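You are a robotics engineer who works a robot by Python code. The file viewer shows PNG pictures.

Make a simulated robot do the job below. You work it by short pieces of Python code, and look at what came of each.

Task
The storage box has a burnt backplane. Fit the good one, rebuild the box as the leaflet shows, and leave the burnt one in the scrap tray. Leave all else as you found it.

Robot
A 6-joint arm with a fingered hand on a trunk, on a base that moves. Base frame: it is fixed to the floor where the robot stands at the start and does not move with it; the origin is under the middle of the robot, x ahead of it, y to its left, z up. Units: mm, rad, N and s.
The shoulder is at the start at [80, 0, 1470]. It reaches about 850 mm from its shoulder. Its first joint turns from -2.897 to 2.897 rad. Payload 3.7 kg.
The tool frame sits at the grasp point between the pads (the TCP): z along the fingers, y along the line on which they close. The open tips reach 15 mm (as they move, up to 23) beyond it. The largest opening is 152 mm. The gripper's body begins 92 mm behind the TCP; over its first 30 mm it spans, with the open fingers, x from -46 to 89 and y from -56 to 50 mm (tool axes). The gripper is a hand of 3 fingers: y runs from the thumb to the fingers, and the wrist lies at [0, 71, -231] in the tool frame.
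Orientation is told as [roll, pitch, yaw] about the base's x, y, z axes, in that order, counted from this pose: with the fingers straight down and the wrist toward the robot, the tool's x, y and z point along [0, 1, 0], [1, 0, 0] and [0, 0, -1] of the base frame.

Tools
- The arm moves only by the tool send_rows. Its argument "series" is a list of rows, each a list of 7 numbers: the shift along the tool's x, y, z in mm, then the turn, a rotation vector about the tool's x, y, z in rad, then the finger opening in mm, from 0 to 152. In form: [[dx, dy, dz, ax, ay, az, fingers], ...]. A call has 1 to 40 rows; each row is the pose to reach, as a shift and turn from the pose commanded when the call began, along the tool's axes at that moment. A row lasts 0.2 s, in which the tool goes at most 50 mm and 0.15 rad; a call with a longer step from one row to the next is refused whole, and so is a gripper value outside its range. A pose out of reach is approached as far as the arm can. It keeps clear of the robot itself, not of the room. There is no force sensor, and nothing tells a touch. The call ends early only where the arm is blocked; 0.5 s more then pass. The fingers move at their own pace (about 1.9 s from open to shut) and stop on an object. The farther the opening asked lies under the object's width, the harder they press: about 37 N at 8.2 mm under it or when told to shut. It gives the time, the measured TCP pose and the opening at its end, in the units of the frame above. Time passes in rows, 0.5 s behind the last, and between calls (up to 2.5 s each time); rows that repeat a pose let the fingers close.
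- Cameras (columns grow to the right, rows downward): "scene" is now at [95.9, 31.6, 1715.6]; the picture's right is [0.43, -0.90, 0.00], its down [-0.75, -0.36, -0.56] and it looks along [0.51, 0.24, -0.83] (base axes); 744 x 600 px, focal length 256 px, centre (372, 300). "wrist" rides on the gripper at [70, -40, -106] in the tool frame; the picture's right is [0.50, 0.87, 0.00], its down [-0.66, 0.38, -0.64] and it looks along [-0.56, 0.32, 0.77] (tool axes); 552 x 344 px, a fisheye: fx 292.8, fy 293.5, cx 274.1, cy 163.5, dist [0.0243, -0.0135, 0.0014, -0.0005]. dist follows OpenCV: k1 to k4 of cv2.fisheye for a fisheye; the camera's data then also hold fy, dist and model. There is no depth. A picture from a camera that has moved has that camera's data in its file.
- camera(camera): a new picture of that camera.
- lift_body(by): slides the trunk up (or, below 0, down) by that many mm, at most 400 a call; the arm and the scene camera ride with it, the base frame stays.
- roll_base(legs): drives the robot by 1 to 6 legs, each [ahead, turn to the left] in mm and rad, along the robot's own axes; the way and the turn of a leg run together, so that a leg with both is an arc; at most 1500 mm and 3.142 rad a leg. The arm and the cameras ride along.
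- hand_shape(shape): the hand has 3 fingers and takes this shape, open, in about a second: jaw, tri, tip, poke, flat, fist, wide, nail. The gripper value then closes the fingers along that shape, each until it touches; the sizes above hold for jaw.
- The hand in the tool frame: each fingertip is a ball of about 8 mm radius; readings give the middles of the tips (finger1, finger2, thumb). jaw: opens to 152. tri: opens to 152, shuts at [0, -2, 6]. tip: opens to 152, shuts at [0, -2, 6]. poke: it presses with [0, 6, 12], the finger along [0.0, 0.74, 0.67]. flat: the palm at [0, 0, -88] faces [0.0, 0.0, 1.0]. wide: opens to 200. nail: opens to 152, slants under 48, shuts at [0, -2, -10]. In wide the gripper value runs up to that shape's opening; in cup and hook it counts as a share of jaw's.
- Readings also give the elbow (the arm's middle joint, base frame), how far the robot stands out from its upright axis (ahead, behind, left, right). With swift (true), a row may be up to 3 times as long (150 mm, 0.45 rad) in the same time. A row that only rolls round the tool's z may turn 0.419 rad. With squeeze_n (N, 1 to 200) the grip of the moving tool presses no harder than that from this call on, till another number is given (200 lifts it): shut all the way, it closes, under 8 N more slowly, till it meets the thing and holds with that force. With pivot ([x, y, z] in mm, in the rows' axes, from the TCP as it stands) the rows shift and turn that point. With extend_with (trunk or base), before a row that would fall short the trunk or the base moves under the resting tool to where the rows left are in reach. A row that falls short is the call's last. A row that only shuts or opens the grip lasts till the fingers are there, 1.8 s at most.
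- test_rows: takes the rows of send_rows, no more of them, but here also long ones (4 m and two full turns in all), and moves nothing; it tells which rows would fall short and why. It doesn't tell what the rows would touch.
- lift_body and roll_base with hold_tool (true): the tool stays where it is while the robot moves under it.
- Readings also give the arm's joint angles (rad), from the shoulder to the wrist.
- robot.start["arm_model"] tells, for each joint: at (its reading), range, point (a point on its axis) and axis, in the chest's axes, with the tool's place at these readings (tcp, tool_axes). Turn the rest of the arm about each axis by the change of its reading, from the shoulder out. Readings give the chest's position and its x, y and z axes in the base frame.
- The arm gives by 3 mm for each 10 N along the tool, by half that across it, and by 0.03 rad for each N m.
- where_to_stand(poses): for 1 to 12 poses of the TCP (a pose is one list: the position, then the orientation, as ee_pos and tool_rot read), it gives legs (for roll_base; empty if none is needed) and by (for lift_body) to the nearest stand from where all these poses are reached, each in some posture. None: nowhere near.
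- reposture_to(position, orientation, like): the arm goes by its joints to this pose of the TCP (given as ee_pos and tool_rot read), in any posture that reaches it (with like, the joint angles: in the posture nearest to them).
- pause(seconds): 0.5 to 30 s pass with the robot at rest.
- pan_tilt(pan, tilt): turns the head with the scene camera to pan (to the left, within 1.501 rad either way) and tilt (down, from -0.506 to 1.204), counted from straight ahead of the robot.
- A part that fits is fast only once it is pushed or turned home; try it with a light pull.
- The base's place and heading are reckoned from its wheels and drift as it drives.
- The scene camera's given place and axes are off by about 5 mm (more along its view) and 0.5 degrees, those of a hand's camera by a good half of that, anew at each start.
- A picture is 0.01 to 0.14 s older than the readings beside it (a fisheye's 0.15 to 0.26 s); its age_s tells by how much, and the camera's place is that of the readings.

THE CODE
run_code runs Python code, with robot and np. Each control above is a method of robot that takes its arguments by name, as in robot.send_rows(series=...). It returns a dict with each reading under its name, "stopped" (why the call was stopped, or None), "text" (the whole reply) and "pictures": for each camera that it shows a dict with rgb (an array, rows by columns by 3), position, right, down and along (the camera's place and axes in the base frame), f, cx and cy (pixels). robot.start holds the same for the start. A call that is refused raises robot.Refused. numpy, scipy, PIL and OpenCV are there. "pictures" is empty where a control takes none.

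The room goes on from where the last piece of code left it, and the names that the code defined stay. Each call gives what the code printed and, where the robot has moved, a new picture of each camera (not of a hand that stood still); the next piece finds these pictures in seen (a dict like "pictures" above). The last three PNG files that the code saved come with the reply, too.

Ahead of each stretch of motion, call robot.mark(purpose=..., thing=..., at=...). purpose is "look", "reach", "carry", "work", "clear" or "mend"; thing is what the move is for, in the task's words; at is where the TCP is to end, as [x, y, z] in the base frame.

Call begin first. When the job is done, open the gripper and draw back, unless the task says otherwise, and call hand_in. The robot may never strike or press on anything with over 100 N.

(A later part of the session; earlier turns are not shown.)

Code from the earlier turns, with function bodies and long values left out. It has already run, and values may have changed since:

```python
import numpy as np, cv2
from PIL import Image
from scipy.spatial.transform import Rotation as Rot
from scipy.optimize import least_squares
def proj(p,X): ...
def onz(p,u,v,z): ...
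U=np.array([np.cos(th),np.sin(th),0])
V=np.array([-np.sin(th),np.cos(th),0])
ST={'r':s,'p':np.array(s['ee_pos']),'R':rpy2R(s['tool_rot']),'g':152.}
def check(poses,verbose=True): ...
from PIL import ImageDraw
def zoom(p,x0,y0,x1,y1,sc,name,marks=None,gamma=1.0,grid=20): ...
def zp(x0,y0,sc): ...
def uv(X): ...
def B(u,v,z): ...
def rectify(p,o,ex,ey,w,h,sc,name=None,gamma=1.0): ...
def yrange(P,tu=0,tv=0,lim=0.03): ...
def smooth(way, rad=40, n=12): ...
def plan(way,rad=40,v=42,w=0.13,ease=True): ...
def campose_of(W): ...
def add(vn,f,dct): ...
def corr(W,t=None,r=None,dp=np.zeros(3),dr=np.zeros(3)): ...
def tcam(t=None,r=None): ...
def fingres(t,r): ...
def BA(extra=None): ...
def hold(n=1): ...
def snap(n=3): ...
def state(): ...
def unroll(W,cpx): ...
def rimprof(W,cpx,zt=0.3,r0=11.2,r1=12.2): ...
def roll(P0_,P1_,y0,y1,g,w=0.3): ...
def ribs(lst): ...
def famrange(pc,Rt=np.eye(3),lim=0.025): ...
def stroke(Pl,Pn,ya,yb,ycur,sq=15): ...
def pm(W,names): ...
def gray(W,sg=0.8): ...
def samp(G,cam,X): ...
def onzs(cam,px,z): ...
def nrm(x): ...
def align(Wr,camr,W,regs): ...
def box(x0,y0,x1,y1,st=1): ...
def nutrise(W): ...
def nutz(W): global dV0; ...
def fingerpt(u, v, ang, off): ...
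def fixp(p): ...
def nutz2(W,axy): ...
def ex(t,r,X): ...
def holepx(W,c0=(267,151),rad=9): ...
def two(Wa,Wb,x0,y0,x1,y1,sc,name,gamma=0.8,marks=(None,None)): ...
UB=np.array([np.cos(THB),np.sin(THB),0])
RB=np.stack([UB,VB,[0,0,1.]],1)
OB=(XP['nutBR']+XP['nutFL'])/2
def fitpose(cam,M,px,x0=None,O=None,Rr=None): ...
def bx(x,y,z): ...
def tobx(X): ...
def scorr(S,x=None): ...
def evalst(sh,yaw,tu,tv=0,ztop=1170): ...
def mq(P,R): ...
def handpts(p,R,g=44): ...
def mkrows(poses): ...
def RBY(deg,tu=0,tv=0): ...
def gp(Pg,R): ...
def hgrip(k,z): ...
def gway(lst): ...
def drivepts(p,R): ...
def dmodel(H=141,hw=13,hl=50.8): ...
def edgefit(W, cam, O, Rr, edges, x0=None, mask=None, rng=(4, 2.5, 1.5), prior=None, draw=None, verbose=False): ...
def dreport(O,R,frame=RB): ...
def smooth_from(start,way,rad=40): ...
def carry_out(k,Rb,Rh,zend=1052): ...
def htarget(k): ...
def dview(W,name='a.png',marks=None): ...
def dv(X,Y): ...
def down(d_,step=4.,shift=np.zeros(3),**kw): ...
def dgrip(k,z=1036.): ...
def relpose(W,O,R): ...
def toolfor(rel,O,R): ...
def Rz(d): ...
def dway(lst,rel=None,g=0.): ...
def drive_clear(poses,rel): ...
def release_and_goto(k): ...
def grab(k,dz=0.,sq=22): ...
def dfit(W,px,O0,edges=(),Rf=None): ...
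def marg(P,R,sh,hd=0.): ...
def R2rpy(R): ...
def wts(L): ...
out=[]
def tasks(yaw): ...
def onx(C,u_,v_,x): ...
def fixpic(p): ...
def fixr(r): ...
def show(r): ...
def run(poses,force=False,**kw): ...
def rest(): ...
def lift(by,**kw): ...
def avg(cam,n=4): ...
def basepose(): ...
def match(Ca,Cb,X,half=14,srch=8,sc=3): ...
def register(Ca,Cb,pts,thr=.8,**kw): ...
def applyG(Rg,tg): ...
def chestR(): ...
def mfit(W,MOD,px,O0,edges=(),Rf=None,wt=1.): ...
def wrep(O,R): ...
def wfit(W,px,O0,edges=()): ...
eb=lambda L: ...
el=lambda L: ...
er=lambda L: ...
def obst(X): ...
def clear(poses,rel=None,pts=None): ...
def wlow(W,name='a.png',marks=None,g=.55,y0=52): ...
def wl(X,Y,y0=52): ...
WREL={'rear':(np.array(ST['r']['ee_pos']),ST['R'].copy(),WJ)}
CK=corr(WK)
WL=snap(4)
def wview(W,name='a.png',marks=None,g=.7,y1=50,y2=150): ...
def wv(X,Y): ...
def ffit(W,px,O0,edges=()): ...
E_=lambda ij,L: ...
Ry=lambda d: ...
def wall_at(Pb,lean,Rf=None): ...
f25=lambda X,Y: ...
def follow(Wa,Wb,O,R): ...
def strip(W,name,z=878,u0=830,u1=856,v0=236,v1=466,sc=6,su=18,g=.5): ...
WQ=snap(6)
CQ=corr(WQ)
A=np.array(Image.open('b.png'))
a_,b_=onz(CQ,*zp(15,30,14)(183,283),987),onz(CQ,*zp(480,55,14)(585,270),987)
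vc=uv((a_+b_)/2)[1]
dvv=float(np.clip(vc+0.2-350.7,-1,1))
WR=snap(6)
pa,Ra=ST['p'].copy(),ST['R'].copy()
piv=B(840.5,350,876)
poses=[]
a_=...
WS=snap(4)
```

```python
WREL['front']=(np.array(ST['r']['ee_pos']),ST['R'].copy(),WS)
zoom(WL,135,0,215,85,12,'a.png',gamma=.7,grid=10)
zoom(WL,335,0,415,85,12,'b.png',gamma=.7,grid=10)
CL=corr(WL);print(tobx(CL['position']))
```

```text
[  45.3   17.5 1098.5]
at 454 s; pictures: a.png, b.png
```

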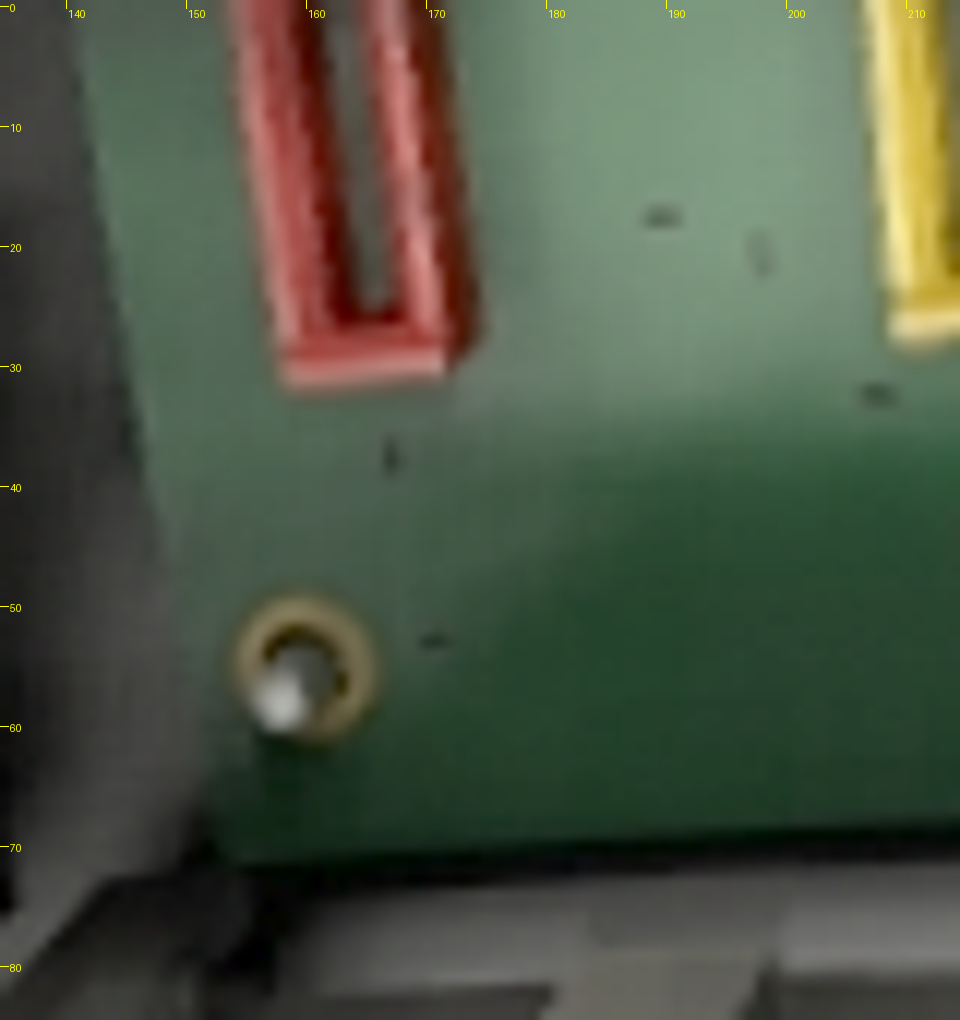

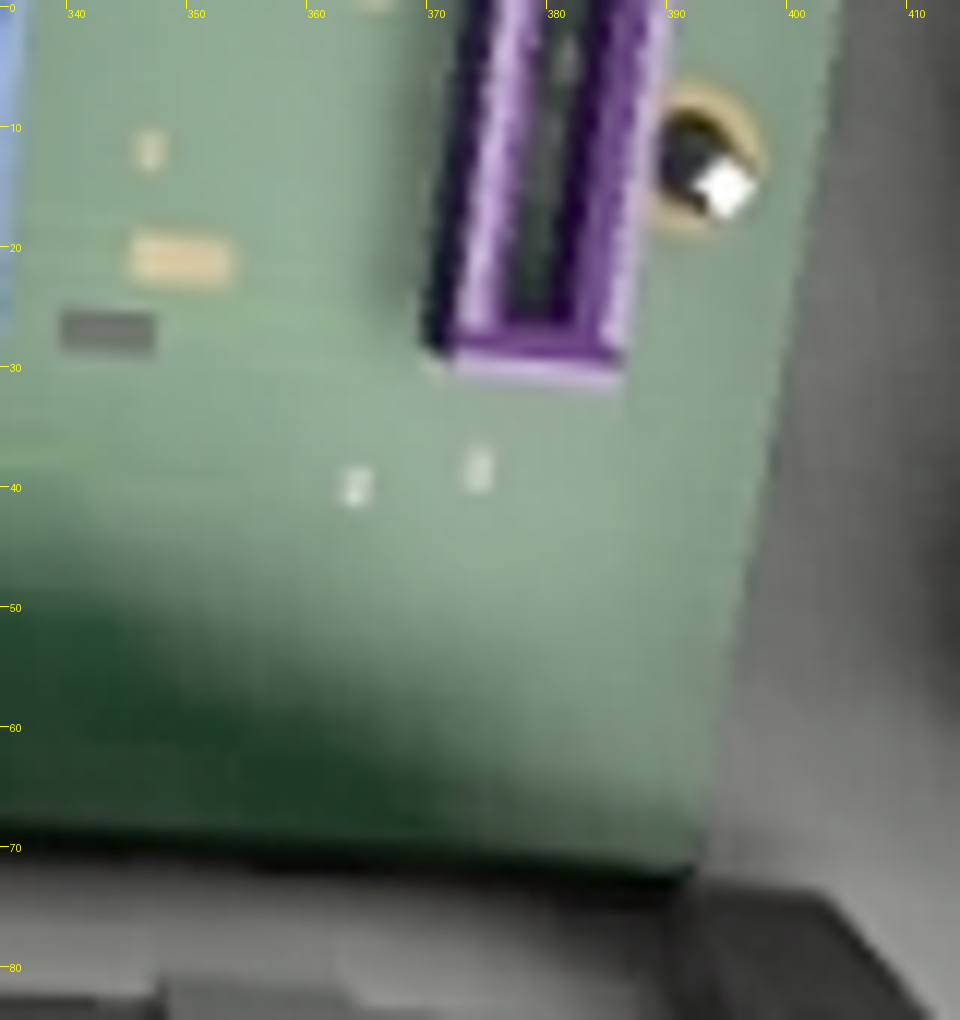

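```python
za=zp(135,0,12);zb=zp(335,0,12)
for z in (880,884,888):
    a1,a2,b1,b2=[onz(CL,*q,z) for q in (za(280,390),za(447,380),zb(453,378),zb(625,392))]
    print('top',z,tobx(a1),tobx(a2),tobx(b1),tobx(b2),(np.linalg.norm(a1-b1)+np.linalg.norm(a2-b2)).round(1)/2)
for z in (872,875,878,881):
    a2,b1=onz(CL,*za(485,335),z),onz(CL,*zb(421,345),z)
    print('base',z,tobx(a2),tobx(b1),np.linalg.norm(a2-b1).round(1),'rings',tobx(onz(CL,*za(305,668),z)),tobx(onz(CL,*zb(690,160),z)),'corners',tobx(onz(CL,*za(215,868),z)),tobx(onz(CL,*zb(695,872),z)),'sides',tobx(onz(CL,*za(80,50),z))[1],tobx(onz(CL,*zb(835,50),z))[1])
for z in (880,884,888): print('pin tips',z,tobx(onz(CL,*za(282,703),z)),tobx(onz(CL,*zb(724,188),z)))
print('ring dia',np.linalg.norm(onz(CL,*za(233,668),877)-onz(CL,*za(378,668),877)).round(1),'hole',np.linalg.norm(onz(CL,*za(262,660),877)-onz(CL,*za(348,680),877)).round(1),'tip',np.linalg.norm(onz(CL,*za(257,703),884)-onz(CL,*za(307,703),884)).round(1))
print('post feet',[tobx(onz(CL,*zb(822,892),z)) for z in (863,866,869,872)])
```

```text
top 880 [ -8.2 108.9 880. ] [ -8.7  97.2 880. ] [ -8.1 -56.2 880. ] [ -7.8 -68.  880. ] 165.15
top 884 [ -7.3 107.2 884. ] [ -7.7  95.8 884. ] [ -7.2 -54.8 884. ] [ -6.8 -66.4 884. ] 162.1
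top 888 [ -6.3 105.5 888. ] [ -6.8  94.3 888. ] [ -6.2 -53.5 888. ] [ -5.9 -64.9 888. ] 159.1
base 872 [ -7.8  97.  872. ] [ -8.  -56.3 872. ] 153.4 rings [-30.5 113.8 872. ] [  6.8 -73.2 872. ] corners [-45.2 123.7 872. ] [-44.5 -82.9 872. ] sides 123.0 -82.3
base 875 [ -7.1  96.  875. ] [ -7.3 -55.4 875. ] 151.4 rings [-29.5 112.5 875. ] [  7.3 -72.  875. ] corners [-44.  122.3 875. ] [-43.3 -81.6 875. ] sides 121.6 -80.9
base 878 [ -6.4  94.9 878. ] [ -6.6 -54.4 878. ] 149.3 rings [-28.5 111.3 878. ] [  7.8 -70.8 878. ] corners [-42.8 120.9 878. ] [-42.1 -80.2 878. ] sides 120.2 -79.6
base 881 [ -5.7  93.9 881. ] [ -5.9 -53.4 881. ] 147.3 rings [-27.5 110.  881. ] [  8.4 -69.6 881. ] corners [-41.6 119.5 881. ] [-40.9 -78.9 881. ] sides 118.8 -78.3
pin tips 880 [-30.2 112.5 880. ] [  6.7 -72.6 880. ]
pin tips 884 [-28.8 110.8 884. ] [  7.4 -70.9 884. ]
pin tips 888 [-27.5 109.1 888. ] [  8.1 -69.3 888. ]
ring dia 10.7 hole 6.4 tip 3.6
post feet [array([-48.7, -97.6, 863. ]), array([-47.5, -96.2, 866. ]), array([-46.3, -94.7, 869. ]), array([-45.1, -93.2, 872. ])]
at 454 s; pictures: none, as the robot has not moved
```

```python
pa,Ra=ST['p'].copy(),ST['R'].copy()
robot.mark(purpose='clear',thing='front side wall',at=[float(x) for x in pa+[0,0,60]])
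run([(pa+[0,0,2],Ra,12.),(pa+[0,0,3]-U*0.5,Ra,26.),(pa+[0,0,4]-U*1.5,Ra,35.),(pa+[0,0,6]-U*1.5,Ra,35.)],squeeze_n=10)
Pb=bx(21,20.3,882.5)
robot.mark(purpose='reach',thing='burnt backplane',at=[float(x) for x in Pb])
pa=ST['p'].copy()
poses=plan([(pa+[0,0,50]+U*2,Ra,35.),(B(770,200,1086),RBY(230),70.),(bx(30,60,1084),RBY(225),118.),(bx(21,20.3,1020),RBY(238),142.),(bx(21,20.3,935),RBY(240),142.)],rad=[25,60,40,30],v=42)
ok=check(poses);c_=clear(poses)
if ok and c_>10:
    run(poses);rest();state()
    BA1=snap(5);Image.fromarray((255*(BA1['rgb']/255.)**.7).astype(np.uint8)).resize((1380,860),Image.BICUBIC).save('a.png')
```

```text
rows 4 margin 0.36 max dq 0.02 bad [] q end [-0.55  0.78  0.    0.71  0.45 -0.98  2.64]
{'stopped': None, 't': 455.8, 'finger_gap': 29.8, 'joint angles': [-0.552, 0.777, 0.0, 0.712, 0.45, -0.974, 2.627], 'robot x, y, heading': [363.5, 23.2, 0.339]} chest z 1478.3
meas-cmd uv [ 2.5 -0.3 -4.4] [-0.001 -0.005  0.012]
rows 16 margin 0.064 max dq 0.32 bad [] q end [ 0.31 -0.16  0.    1.98  0.65 -1.55  1.99]
{'hand post': 33.3, 'hand filter': 31.1, 'hand fan': 41.6, 'hand slotposts': 22.3}
rows 16 margin 0.064 max dq 0.32 bad [] q end [ 0.31 -0.16  0.    1.98  0.65 -1.55  1.99]
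{'stopped': None, 't': 459.5, 'finger_gap': 142.0, 'joint angles': [0.307, -0.147, 0.0, 1.96, 0.656, -1.548, 1.988], 'robot x, y, heading': [363.4, 23.2, 0.341]} chest z 1477.5
meas-cmd uv [ 1.2 -0.2 -0.5] [0.004 0.004 0.005]
tcp [721.9 -29.6 934.9] cmd [720.7 -29.4 935. ] rot err [0.006 0.001 0.005] gap 142.9 [[69.6, 39.8, 6.3], [-69.1, 40.0, 6.8], [0.0, -78.6, 6.6]]
at 460 s; pictures: scene, wrist, a.png
```

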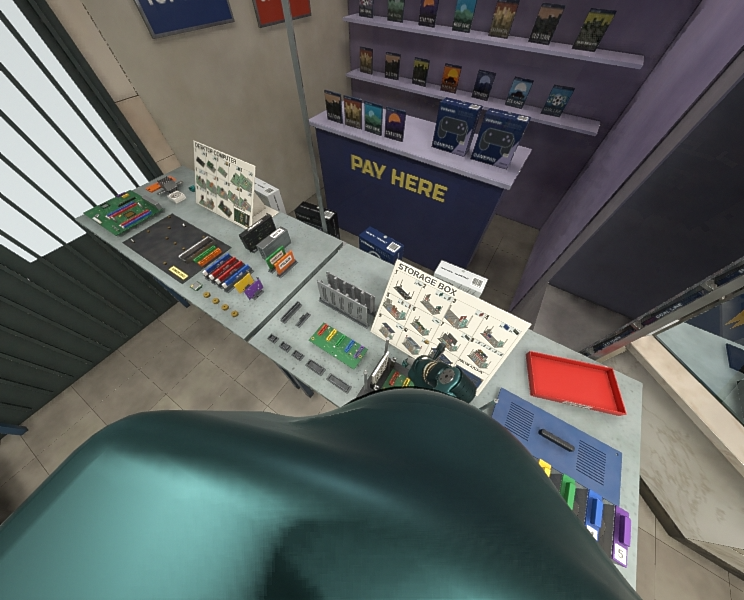

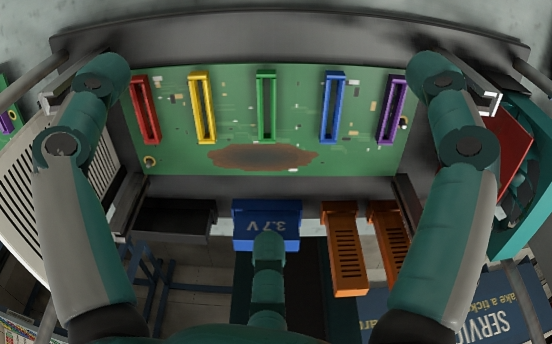

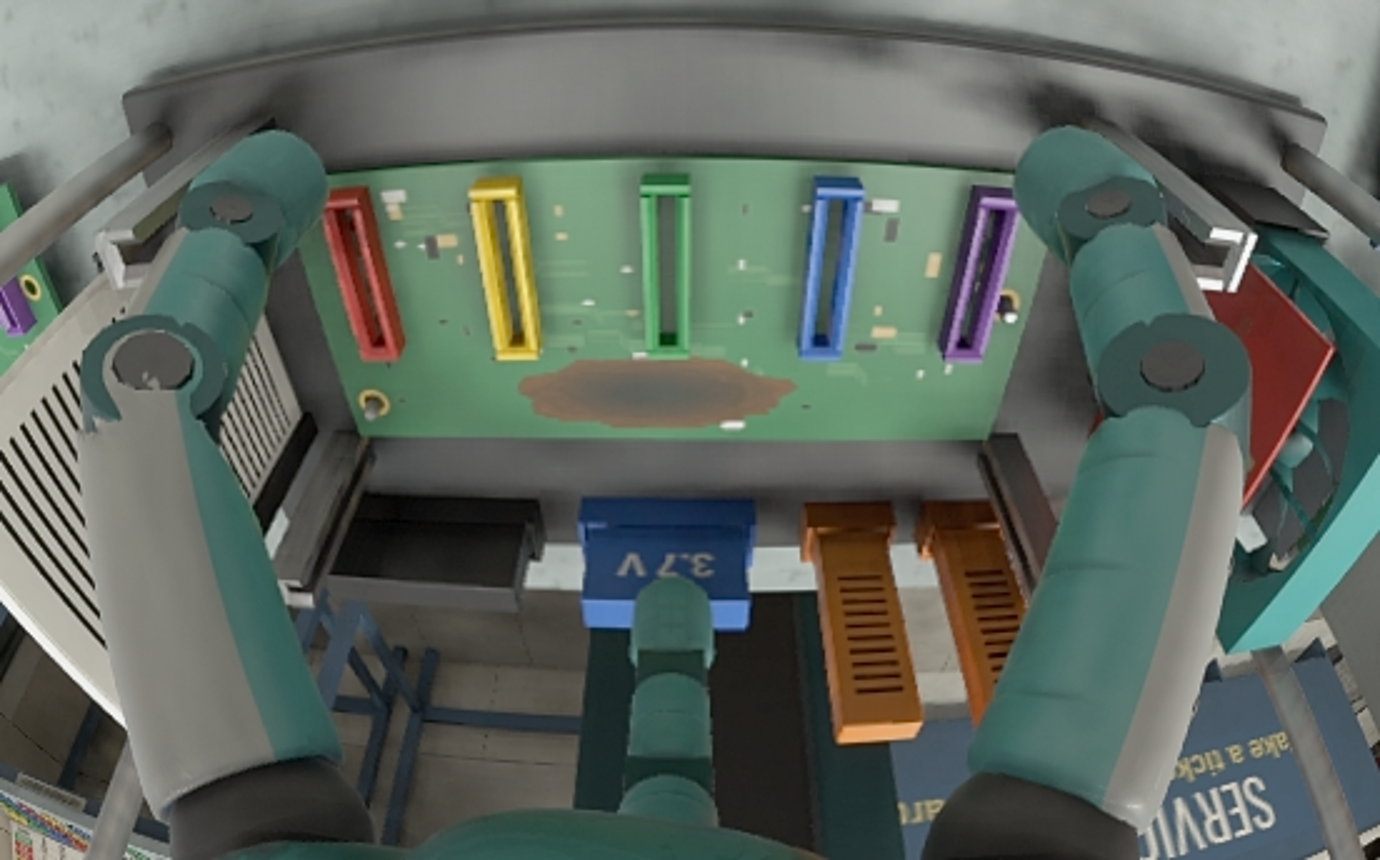

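```python
S7=avg('scene',8);SC7=scorr(S7)
mk=[B(u,v,z) for u in (840,900) for v in (460,242) for z in (878,987)]
zoom(S7,305,260,390,335,14,'a.png',gamma=.7,grid=10,marks=proj(SC7,mk))
CB1=corr(BA1)
def boxmap(C,x0,x1,y0,y1,z,sc,name,gamma=.8,marks=None,step=20,O=None,Rf=None):
    Rf=RB if Rf is None else Rf;O=OB if O is None else O;ex,ey=Rf[:,0],Rf[:,1]
    o=O+ex*x1+ey*y1;o=np.r_[o[:2],z]
    im=Image.fromarray(rectify(C,o,-ey,-ex,y1-y0,x1-x0,sc,None,gamma));d=ImageDraw.Draw(im)
    for y in range(-(-y0//step)*step,y1+1,step):
        X=(y1-y)*sc;d.line([X,0,X,8],fill=(255,255,0));d.text((X+2,8),str(y),fill=(255,255,0))
        for x in range(-(-x0//step)*step,x1+1,step):
            Y=(x1-x)*sc;d.line([X-1,Y,X+1,Y],fill=(255,255,0));d.line([X,Y-1,X,Y+1],fill=(255,255,0))
    for x in range(-(-x0//step)*step,x1+1,step):
        Y=(x1-x)*sc;d.line([0,Y,8,Y],fill=(255,255,0));d.text((10,Y-4),str(x),fill=(255,255,0))
    for x,y in (marks or []):
        X=(y1-y)*sc;Y=(x1-x)*sc;d.line([X-5,Y,X+5,Y],fill=(255,0,255));d.line([X,Y-5,X,Y+5],fill=(255,0,255))
    if name: im.save(name)
    return np.array(im)
boxmap(CB1,-110,70,-100,140,878.3,5.5,'b.png');
print('blue holder foot',[tobx(onz(CB1,*f25(670,498),z)) for z in (863,866)],'top rear',[tobx(onx(CB1,*f25(610,600),x)) for x in (-88,-92,-96)])
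```

```text
blue holder foot [array([-84.7,  23.4, 863. ]), array([-81.5,  23.2, 866. ])] top rear [array([-88. ,  41.6, 905.3]), array([-92. ,  42.2, 902.5]), array([-96. ,  42.7, 899.7])]
at 460 s; pictures: a.png, b.png
```

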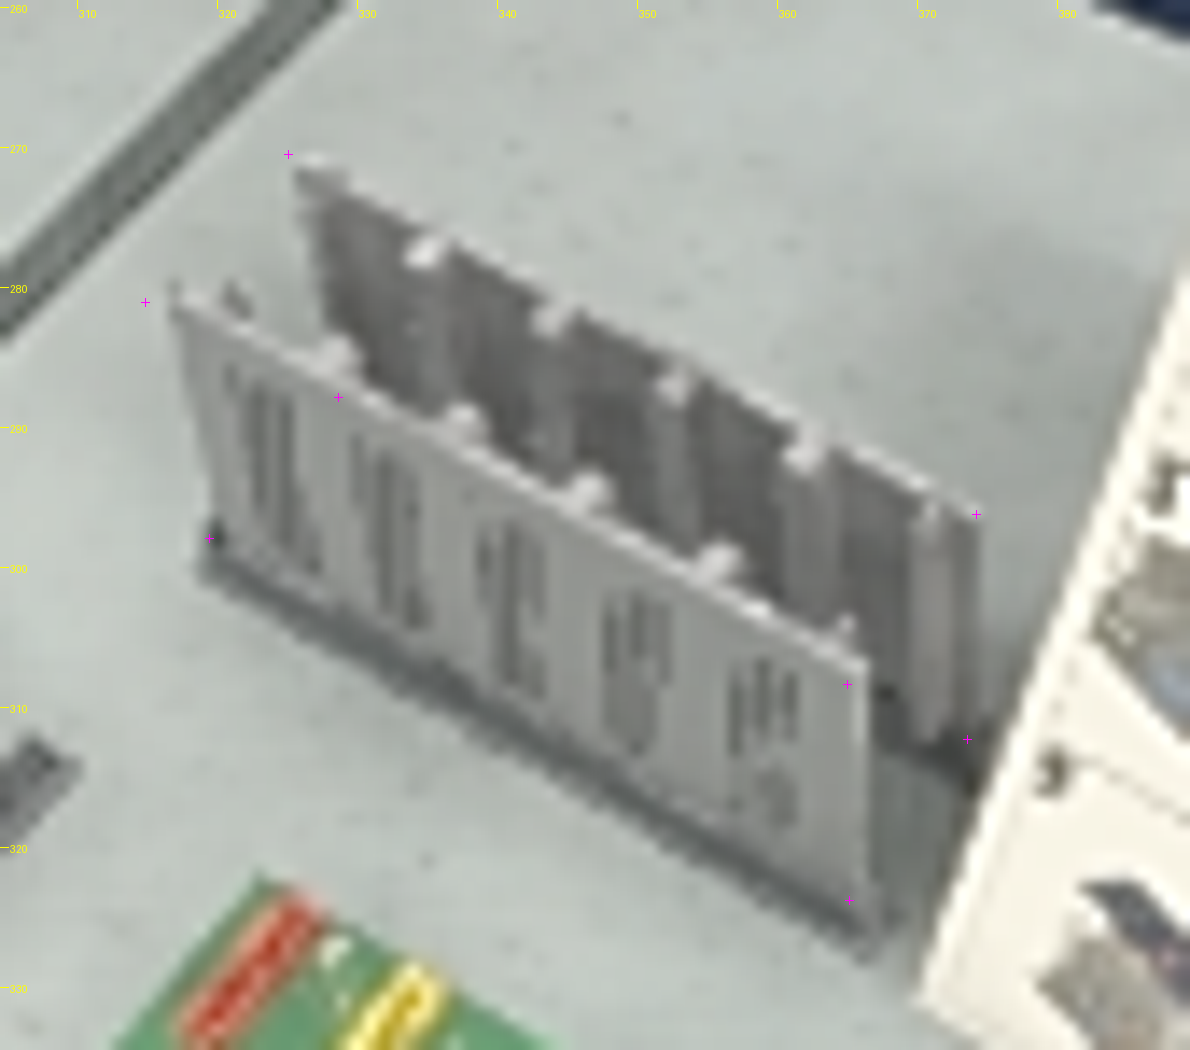

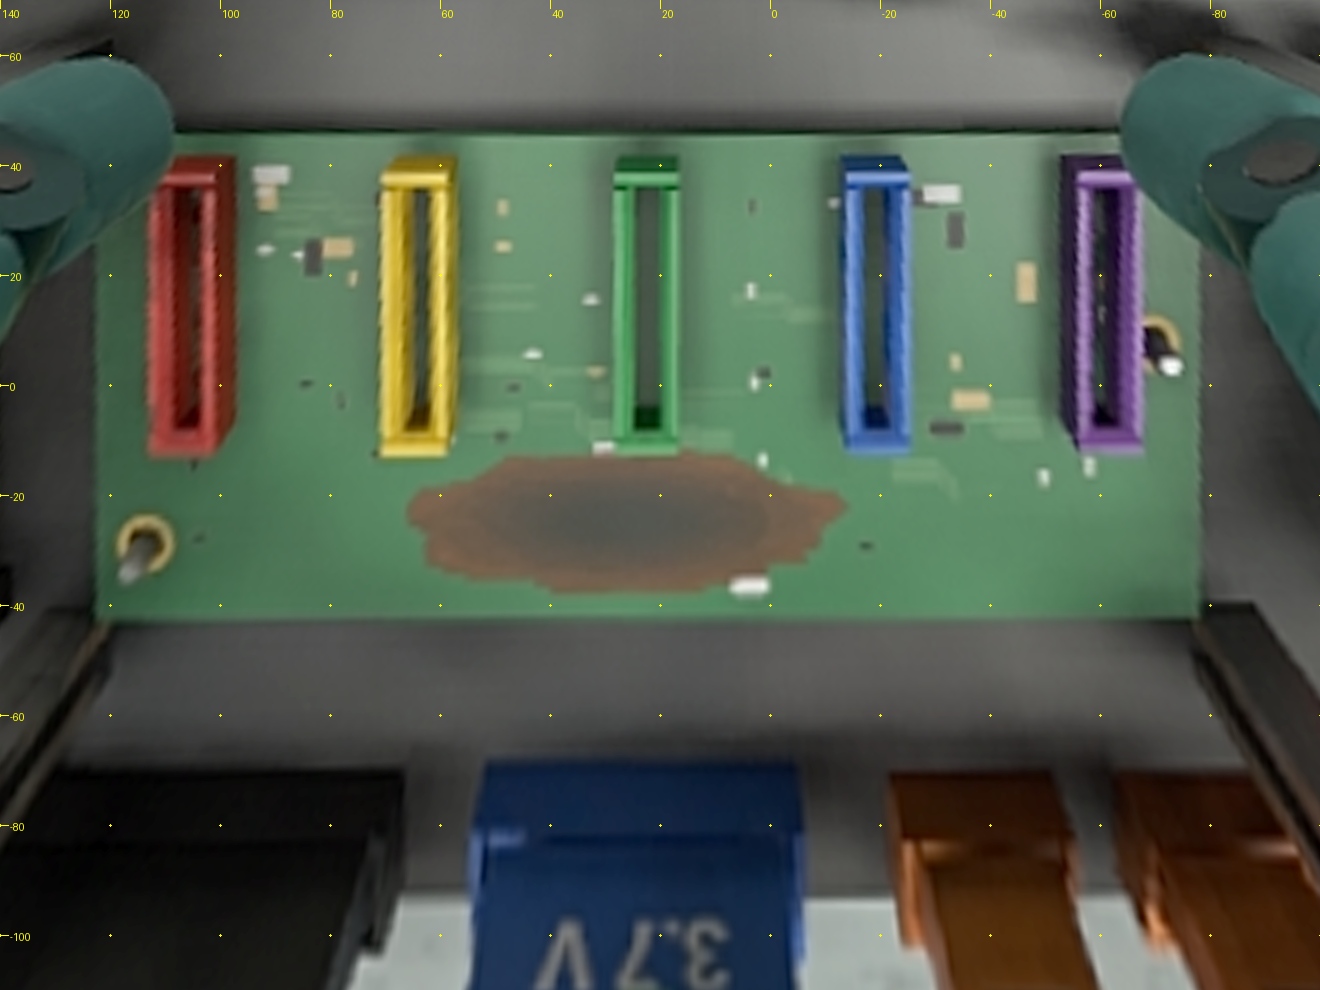

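```python
Rw=RBY(240)
run(plan([(bx(20.3,22,915),Rw,142.),(bx(20.3,22,883.3),Rw,142.)],rad=10,v=14));rest();state()
BA2=snap(5);Image.fromarray((255*(BA2['rgb']/255.)**.7).astype(np.uint8)).resize((1380,860),Image.BICUBIC).save('a.png')
CB2=corr(BA2);_=boxmap(CB2,-80,80,-100,140,878.3,5.5,'b.png')
```

```text
rows 6 margin 0.479 max dq 0.05 bad [] q end [ 0.29 -0.16  0.    1.78  0.66 -1.38  1.89]
{'stopped': None, 't': 461.4, 'finger_gap': 142.9, 'joint angles': [0.293, -0.157, 0.0, 1.784, 0.663, -1.389, 1.881], 'robot x, y, heading': [363.4, 23.2, 0.341]} chest z 1479.3
meas-cmd uv [ 1.  -0.2  1.2] [ 0.003 -0.003  0.001]
tcp [721.1 -27.8 884.4] cmd [720.  -27.7 883.3] rot err [ 0.001 -0.003  0.001] gap 142.9 [[69.6, 39.8, 6.3], [-69.1, 40.0, 6.8], [0.0, -78.6, 6.6]]
at 462 s; pictures: scene, wrist, a.png, b.png
```

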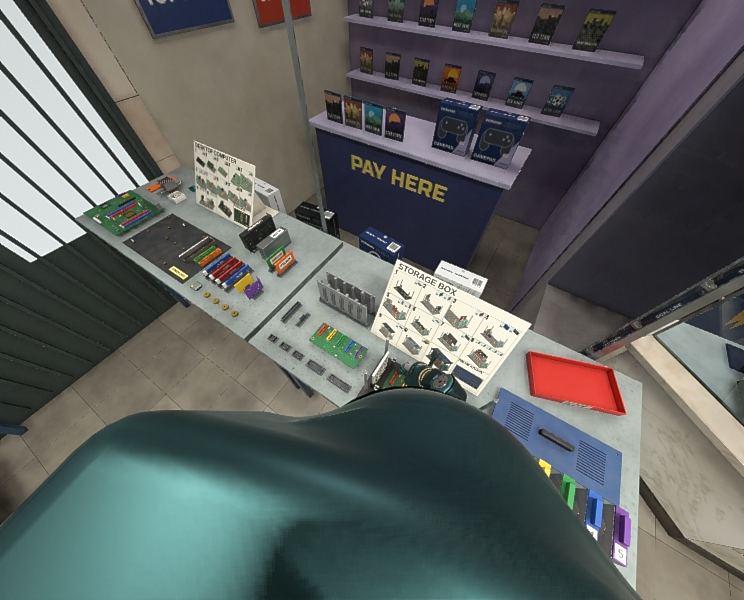

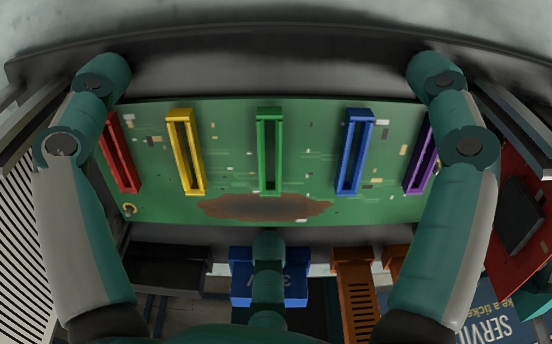

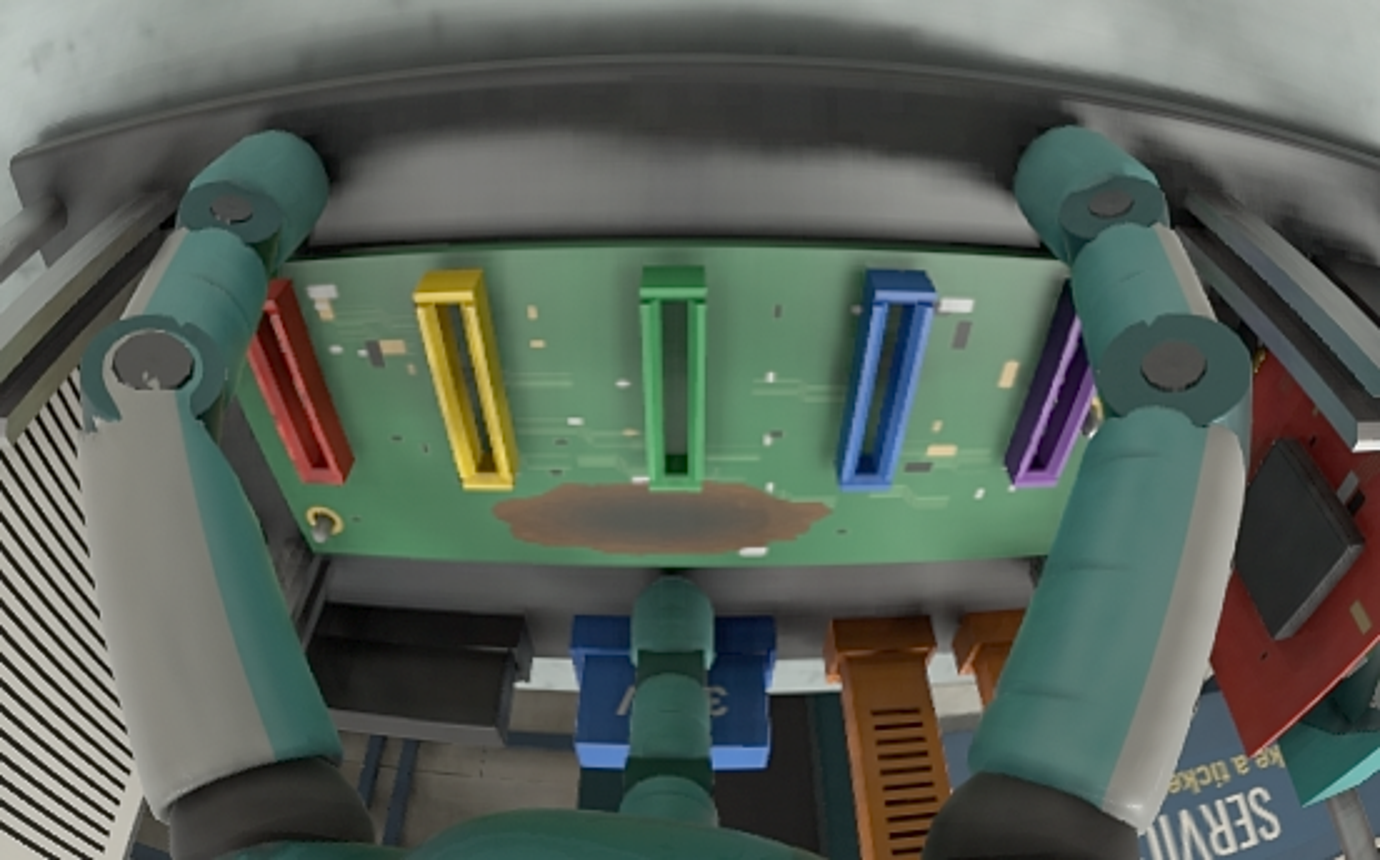

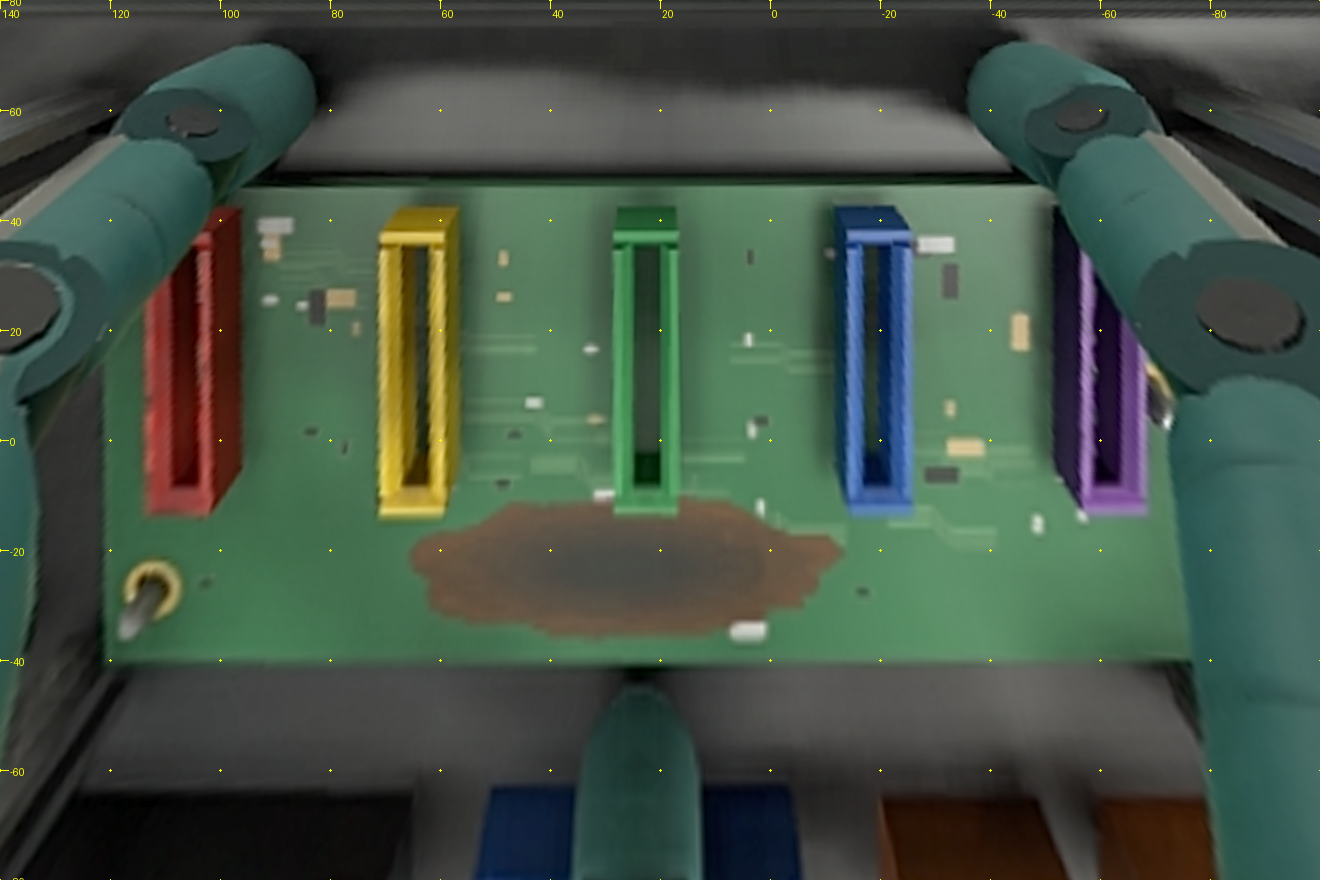

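```python
Pg=ST['p']+[0,0,-3.2]-UB*2.3
run([(ST['p']+[0,0,-2],Rw,138.),(Pg+UB*0.8,Rw,131.),(Pg,Rw,124.),(Pg,Rw,114.),(Pg,Rw,114.)],squeeze_n=18);rest();state()
BA3=snap(4)
robot.mark(purpose='work',thing='burnt backplane',at=[float(x) for x in Pg+[0,0,12]])
run([(Pg+[0,0,d_],Rw,114.) for d_ in (1.5,3,5,7,9.5,12)],squeeze_n=18);rest();state()
BA4=snap(5);Image.fromarray((255*(BA4['rgb']/255.)**.7).astype(np.uint8)).resize((1380,860),Image.BICUBIC).save('a.png')
```

```text
rows 5 margin 0.632 max dq 0.02 bad [] q end [ 0.3  -0.16  0.    1.77  0.66 -1.37  1.87]
{'stopped': None, 't': 463.4, 'finger_gap': 106.8, 'joint angles': [0.29, -0.159, 0.0, 1.792, 0.656, -1.384, 1.881], 'robot x, y, heading': [363.5, 23.2, 0.341]} chest z 1479.1
meas-cmd uv [ 3.3 -1.   6.4] [-0.001 -0.013  0.004]
tcp [721.3 -27.9 886.7] cmd [717.7 -27.7 880.1] rot err [-0.007 -0.006  0.011] gap 113.9 [[53.1, 31.1, 6.0], [-60.9, 34.9, 6.0], [0.6, -67.5, 7.1]]
rows 6 margin 0.599 max dq 0.02 bad [] q end [ 0.3  -0.16  0.    1.81  0.66 -1.41  1.9 ]
{'stopped': None, 't': 465.5, 'finger_gap': 102.0, 'joint angles': [0.297, -0.161, 0.0, 1.815, 0.663, -1.419, 1.895], 'robot x, y, heading': [363.4, 23.2, 0.339]} chest z 1478.0
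meas-cmd uv [1.6 0.5 0.9] [0.005 0.004 0.006]
tcp [719.  -27.2 892.8] cmd [717.7 -27.7 892.1] rot err [0.005 0.004 0.005] gap 102.7 [[51.3, 29.0, 5.6], [-51.7, 30.0, 6.0], [0.3, -60.7, 6.3]]
at 466 s; pictures: scene, wrist, a.png
```

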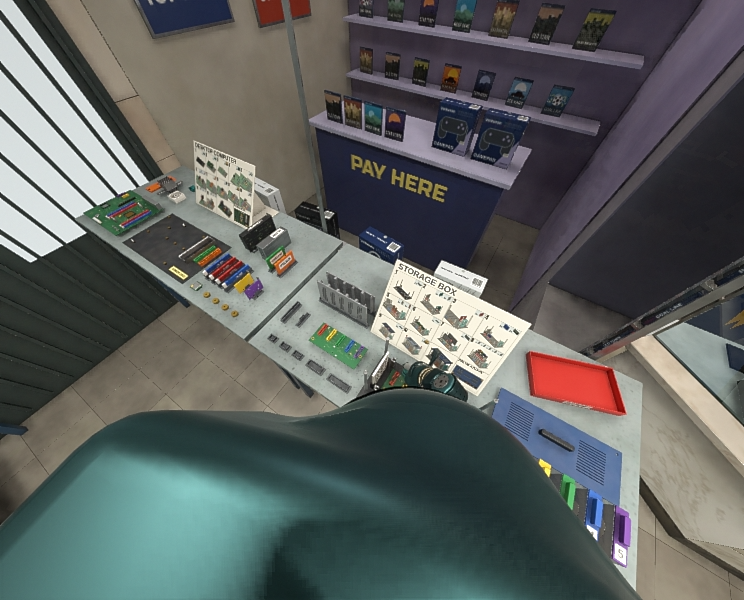

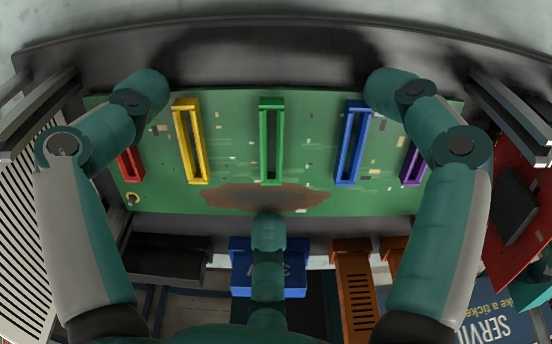

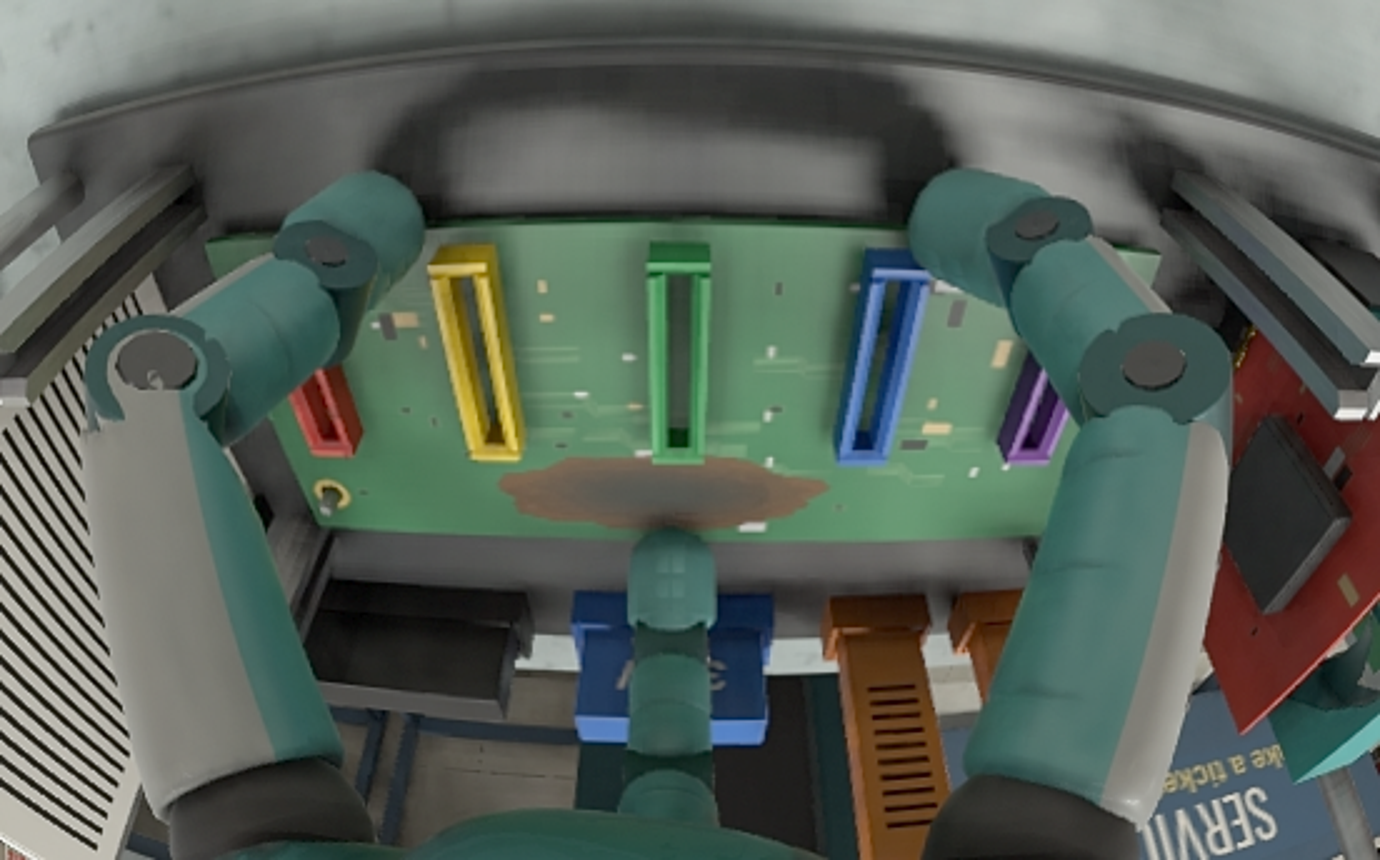

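```python
def pnp_board(Cref,Cnew,pts,z,half=7,srch=5,thr=.7,verbose=False):
    # pose change of the board (6 dof about its middle) between two views, from patches on its plane
    A=[];Q=[]
    for X in pts:
        Y,s_=match(Cref,Cnew,X,half=half,srch=srch,sc=5)
        if Y is not None and s_>thr: A.append(X);Q.append(proj(Cnew,Y)[0])
    A=np.array(A);Q=np.array(Q);c=A.mean(0)
    f=lambda x:(proj(Cnew,c+RB@x[:3]+(A-c)@Rot.from_rotvec(RB@x[3:]/100).as_matrix().T)-Q).ravel()
    so=least_squares(f,np.zeros(6),loss='soft_l1',f_scale=.3);x=so.x
    print(len(A),'shift',x[:3].round(2),'rot deg',np.degrees(x[3:]/100).round(2),'rms',np.sqrt(np.mean(so.fun**2)).round(2),'at',tobx(c));return c,RB@x[:3],Rot.from_rotvec(RB@x[3:]/100).as_matrix()
BF=[bx(x,y,878.3) for x,y in ((25,80),(28,48),(15,33),(6,43),(17,4),(1,2),(32,3),(31,-32),(19,-46),(-3,-36),(-17,-50),(-36,4),(-29,-17),(-23,60),(-22,-8),(-2,80),(-28,106),(-16,-56))]
CB3,CB4=corr(BA3),corr(BA4)
def recam(C,c,t,Rm):
    w=dict(C);w['position']=Rm.T@(C['position']-c-t)+c
    for k_ in ('right','down','along'): w[k_]=Rm.T@C[k_]
    return w
sol={}
for nm,C_ in (('BA2',CB2),('BA3',CB3),('BA4',CB4),('WL',CL),('WK',CK)):
    print(nm,end=' ');sol[nm]=pnp_board(CB1,C_,BF,878.3)
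CB2c=recam(CB2,*sol['BA2']);CB4c=recam(CB4,*sol['BA4'])
for z in (864,867,870,873):
    a=boxmap(CB1,-95,-60,-60,70,z,5,None);b=boxmap(CB2c,-95,-60,-60,70,z,5,None)
    im=np.hstack([a,b]);out=im if z==864 else np.vstack([out,im])
Image.fromarray(out).save('a.png')
Image.fromarray((255*(BA3['rgb']/255.)**.7).astype(np.uint8)).resize((1380,860),Image.BICUBIC).save('b.png')
```

```text
BA2 17 shift [-0.21  0.19 -1.59] rot deg [-0.12 -0.04  0.11] rms 0.14 at [ -2.   12.6 878.3]
BA3 17 shift [-1.18 -0.49 -0.06] rot deg [-0.04  0.13 -0.21] rms 0.17 at [ -2.   12.6 878.3]
BA4 15 shift [-1.48 -1.37 -0.71] rot deg [-0.12 -0.01 -0.26] rms 0.16 at [ -2.4  17.6 878.3]
WL 6 shift [ 0.15 -1.68 -0.53] rot deg [-0.48  0.14  0.18] rms 0.41 at [-18.5  21.3 878.3]
WK 5 shift [ 1.24 -1.55 -2.71] rot deg [ 2.86 -0.24 -0.46] rms 1.69 at [-17.2  20.  878.3]
at 466 s; pictures: a.png, b.png
```

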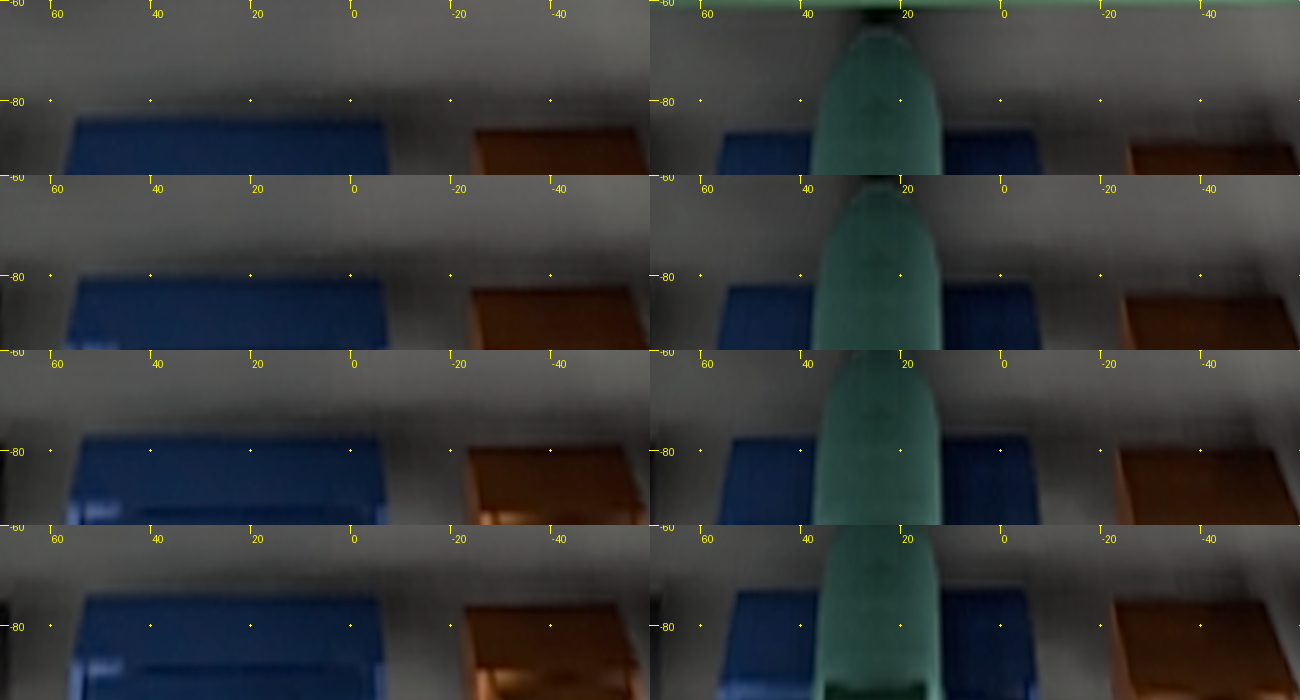

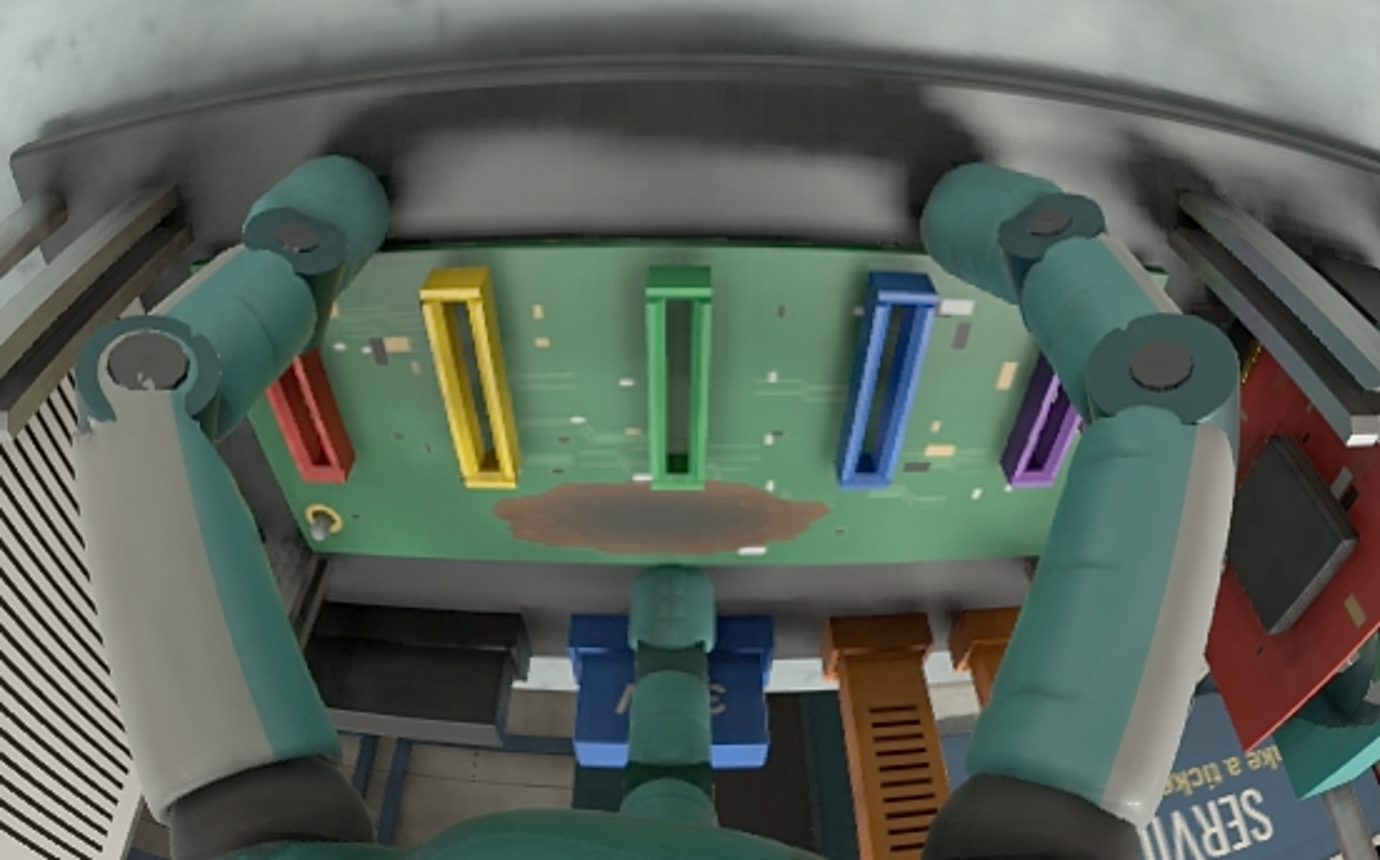

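```python
robot.mark(purpose='mend',thing='burnt backplane',at=[float(x) for x in bx(17.5,20.5,884.5)])
pa=ST['p'].copy();Pg=bx(16.8,20.5,884.4)
run([(pa+[0,0,1],Rw,124.),(Pg+[0,0,8]+UB*1.5,Rw,136.),(Pg+[0,0,5]+UB*1.5,Rw,136.),(Pg+[0,0,2.2]+UB*1.5,Rw,134.),(Pg+[0,0,0.8]+UB*1.0,Rw,131.),(Pg+UB*0.5,Rw,128.)],squeeze_n=25);rest();state()
BA5=snap(5);CB5=corr(BA5);c,t,Rm=pnp_board(CB1,CB5,BF,878.3)
def relboard(W,sol):
    c,t,Rm=sol;p,R=campose_of(W);tcp=Rm.T@(p-c-t)+c
    print('TCP in board frame',tobx(tcp)-[1.75,22.2,878.3],'tips',[(tobx(Rm.T@(p+R@np.array(t_)-c-t)+c)-[1.75,22.2,878.3]).round(1).tolist() for t_ in W['tips']])
relboard(BA5,(c,t,Rm));relboard(BA2,sol['BA2']);relboard(BA3,sol['BA3'])
zoom(BA5,90,30,470,260,3.6,'a.png',gamma=.7)
```

```text
rows 6 margin 0.591 max dq 0.01 bad [] q end [ 0.3  -0.17  0.    1.79  0.66 -1.39  1.88]
{'stopped': None, 't': 468.0, 'finger_gap': 124.2, 'joint angles': [0.298, -0.161, 0.0, 1.796, 0.658, -1.396, 1.883], 'robot x, y, heading': [363.4, 23.2, 0.339]} chest z 1478.6
meas-cmd uv [1.1 0.1 4.2] [-0.002 -0.004  0.   ]
tcp [717.  -28.3 886.6] cmd [717.  -29.2 884.4] rot err [-0.002 -0.005  0.003] gap 118.4 [[58.7, 33.5, 6.9], [-59.4, 34.8, 5.8], [-0.7, -69.8, 6.3]]
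17 shift [-2.14 -1.6  -1.28] rot deg [-0.17  0.15  0.17] rms 0.17 at [ -2.   12.6 878.3]
TCP in board frame [17.55 -0.3  10.1 ] tips [[51.6, -58.6, 3.4], [-51.2, -0.6, 3.9], [52.0, 60.5, 4.0]]
TCP in board frame [18.05  1.2   8.4 ] tips [[58.4, -68.1, 2.0], [-61.8, 1.2, 1.4], [57.4, 69.2, 2.3]]
TCP in board frame [18.65  2.    9.5 ] tips [[49.8, -51.1, 4.1], [-51.4, 1.2, 3.0], [52.2, 60.6, 2.4]]
at 469 s; pictures: scene, wrist, a.png
```

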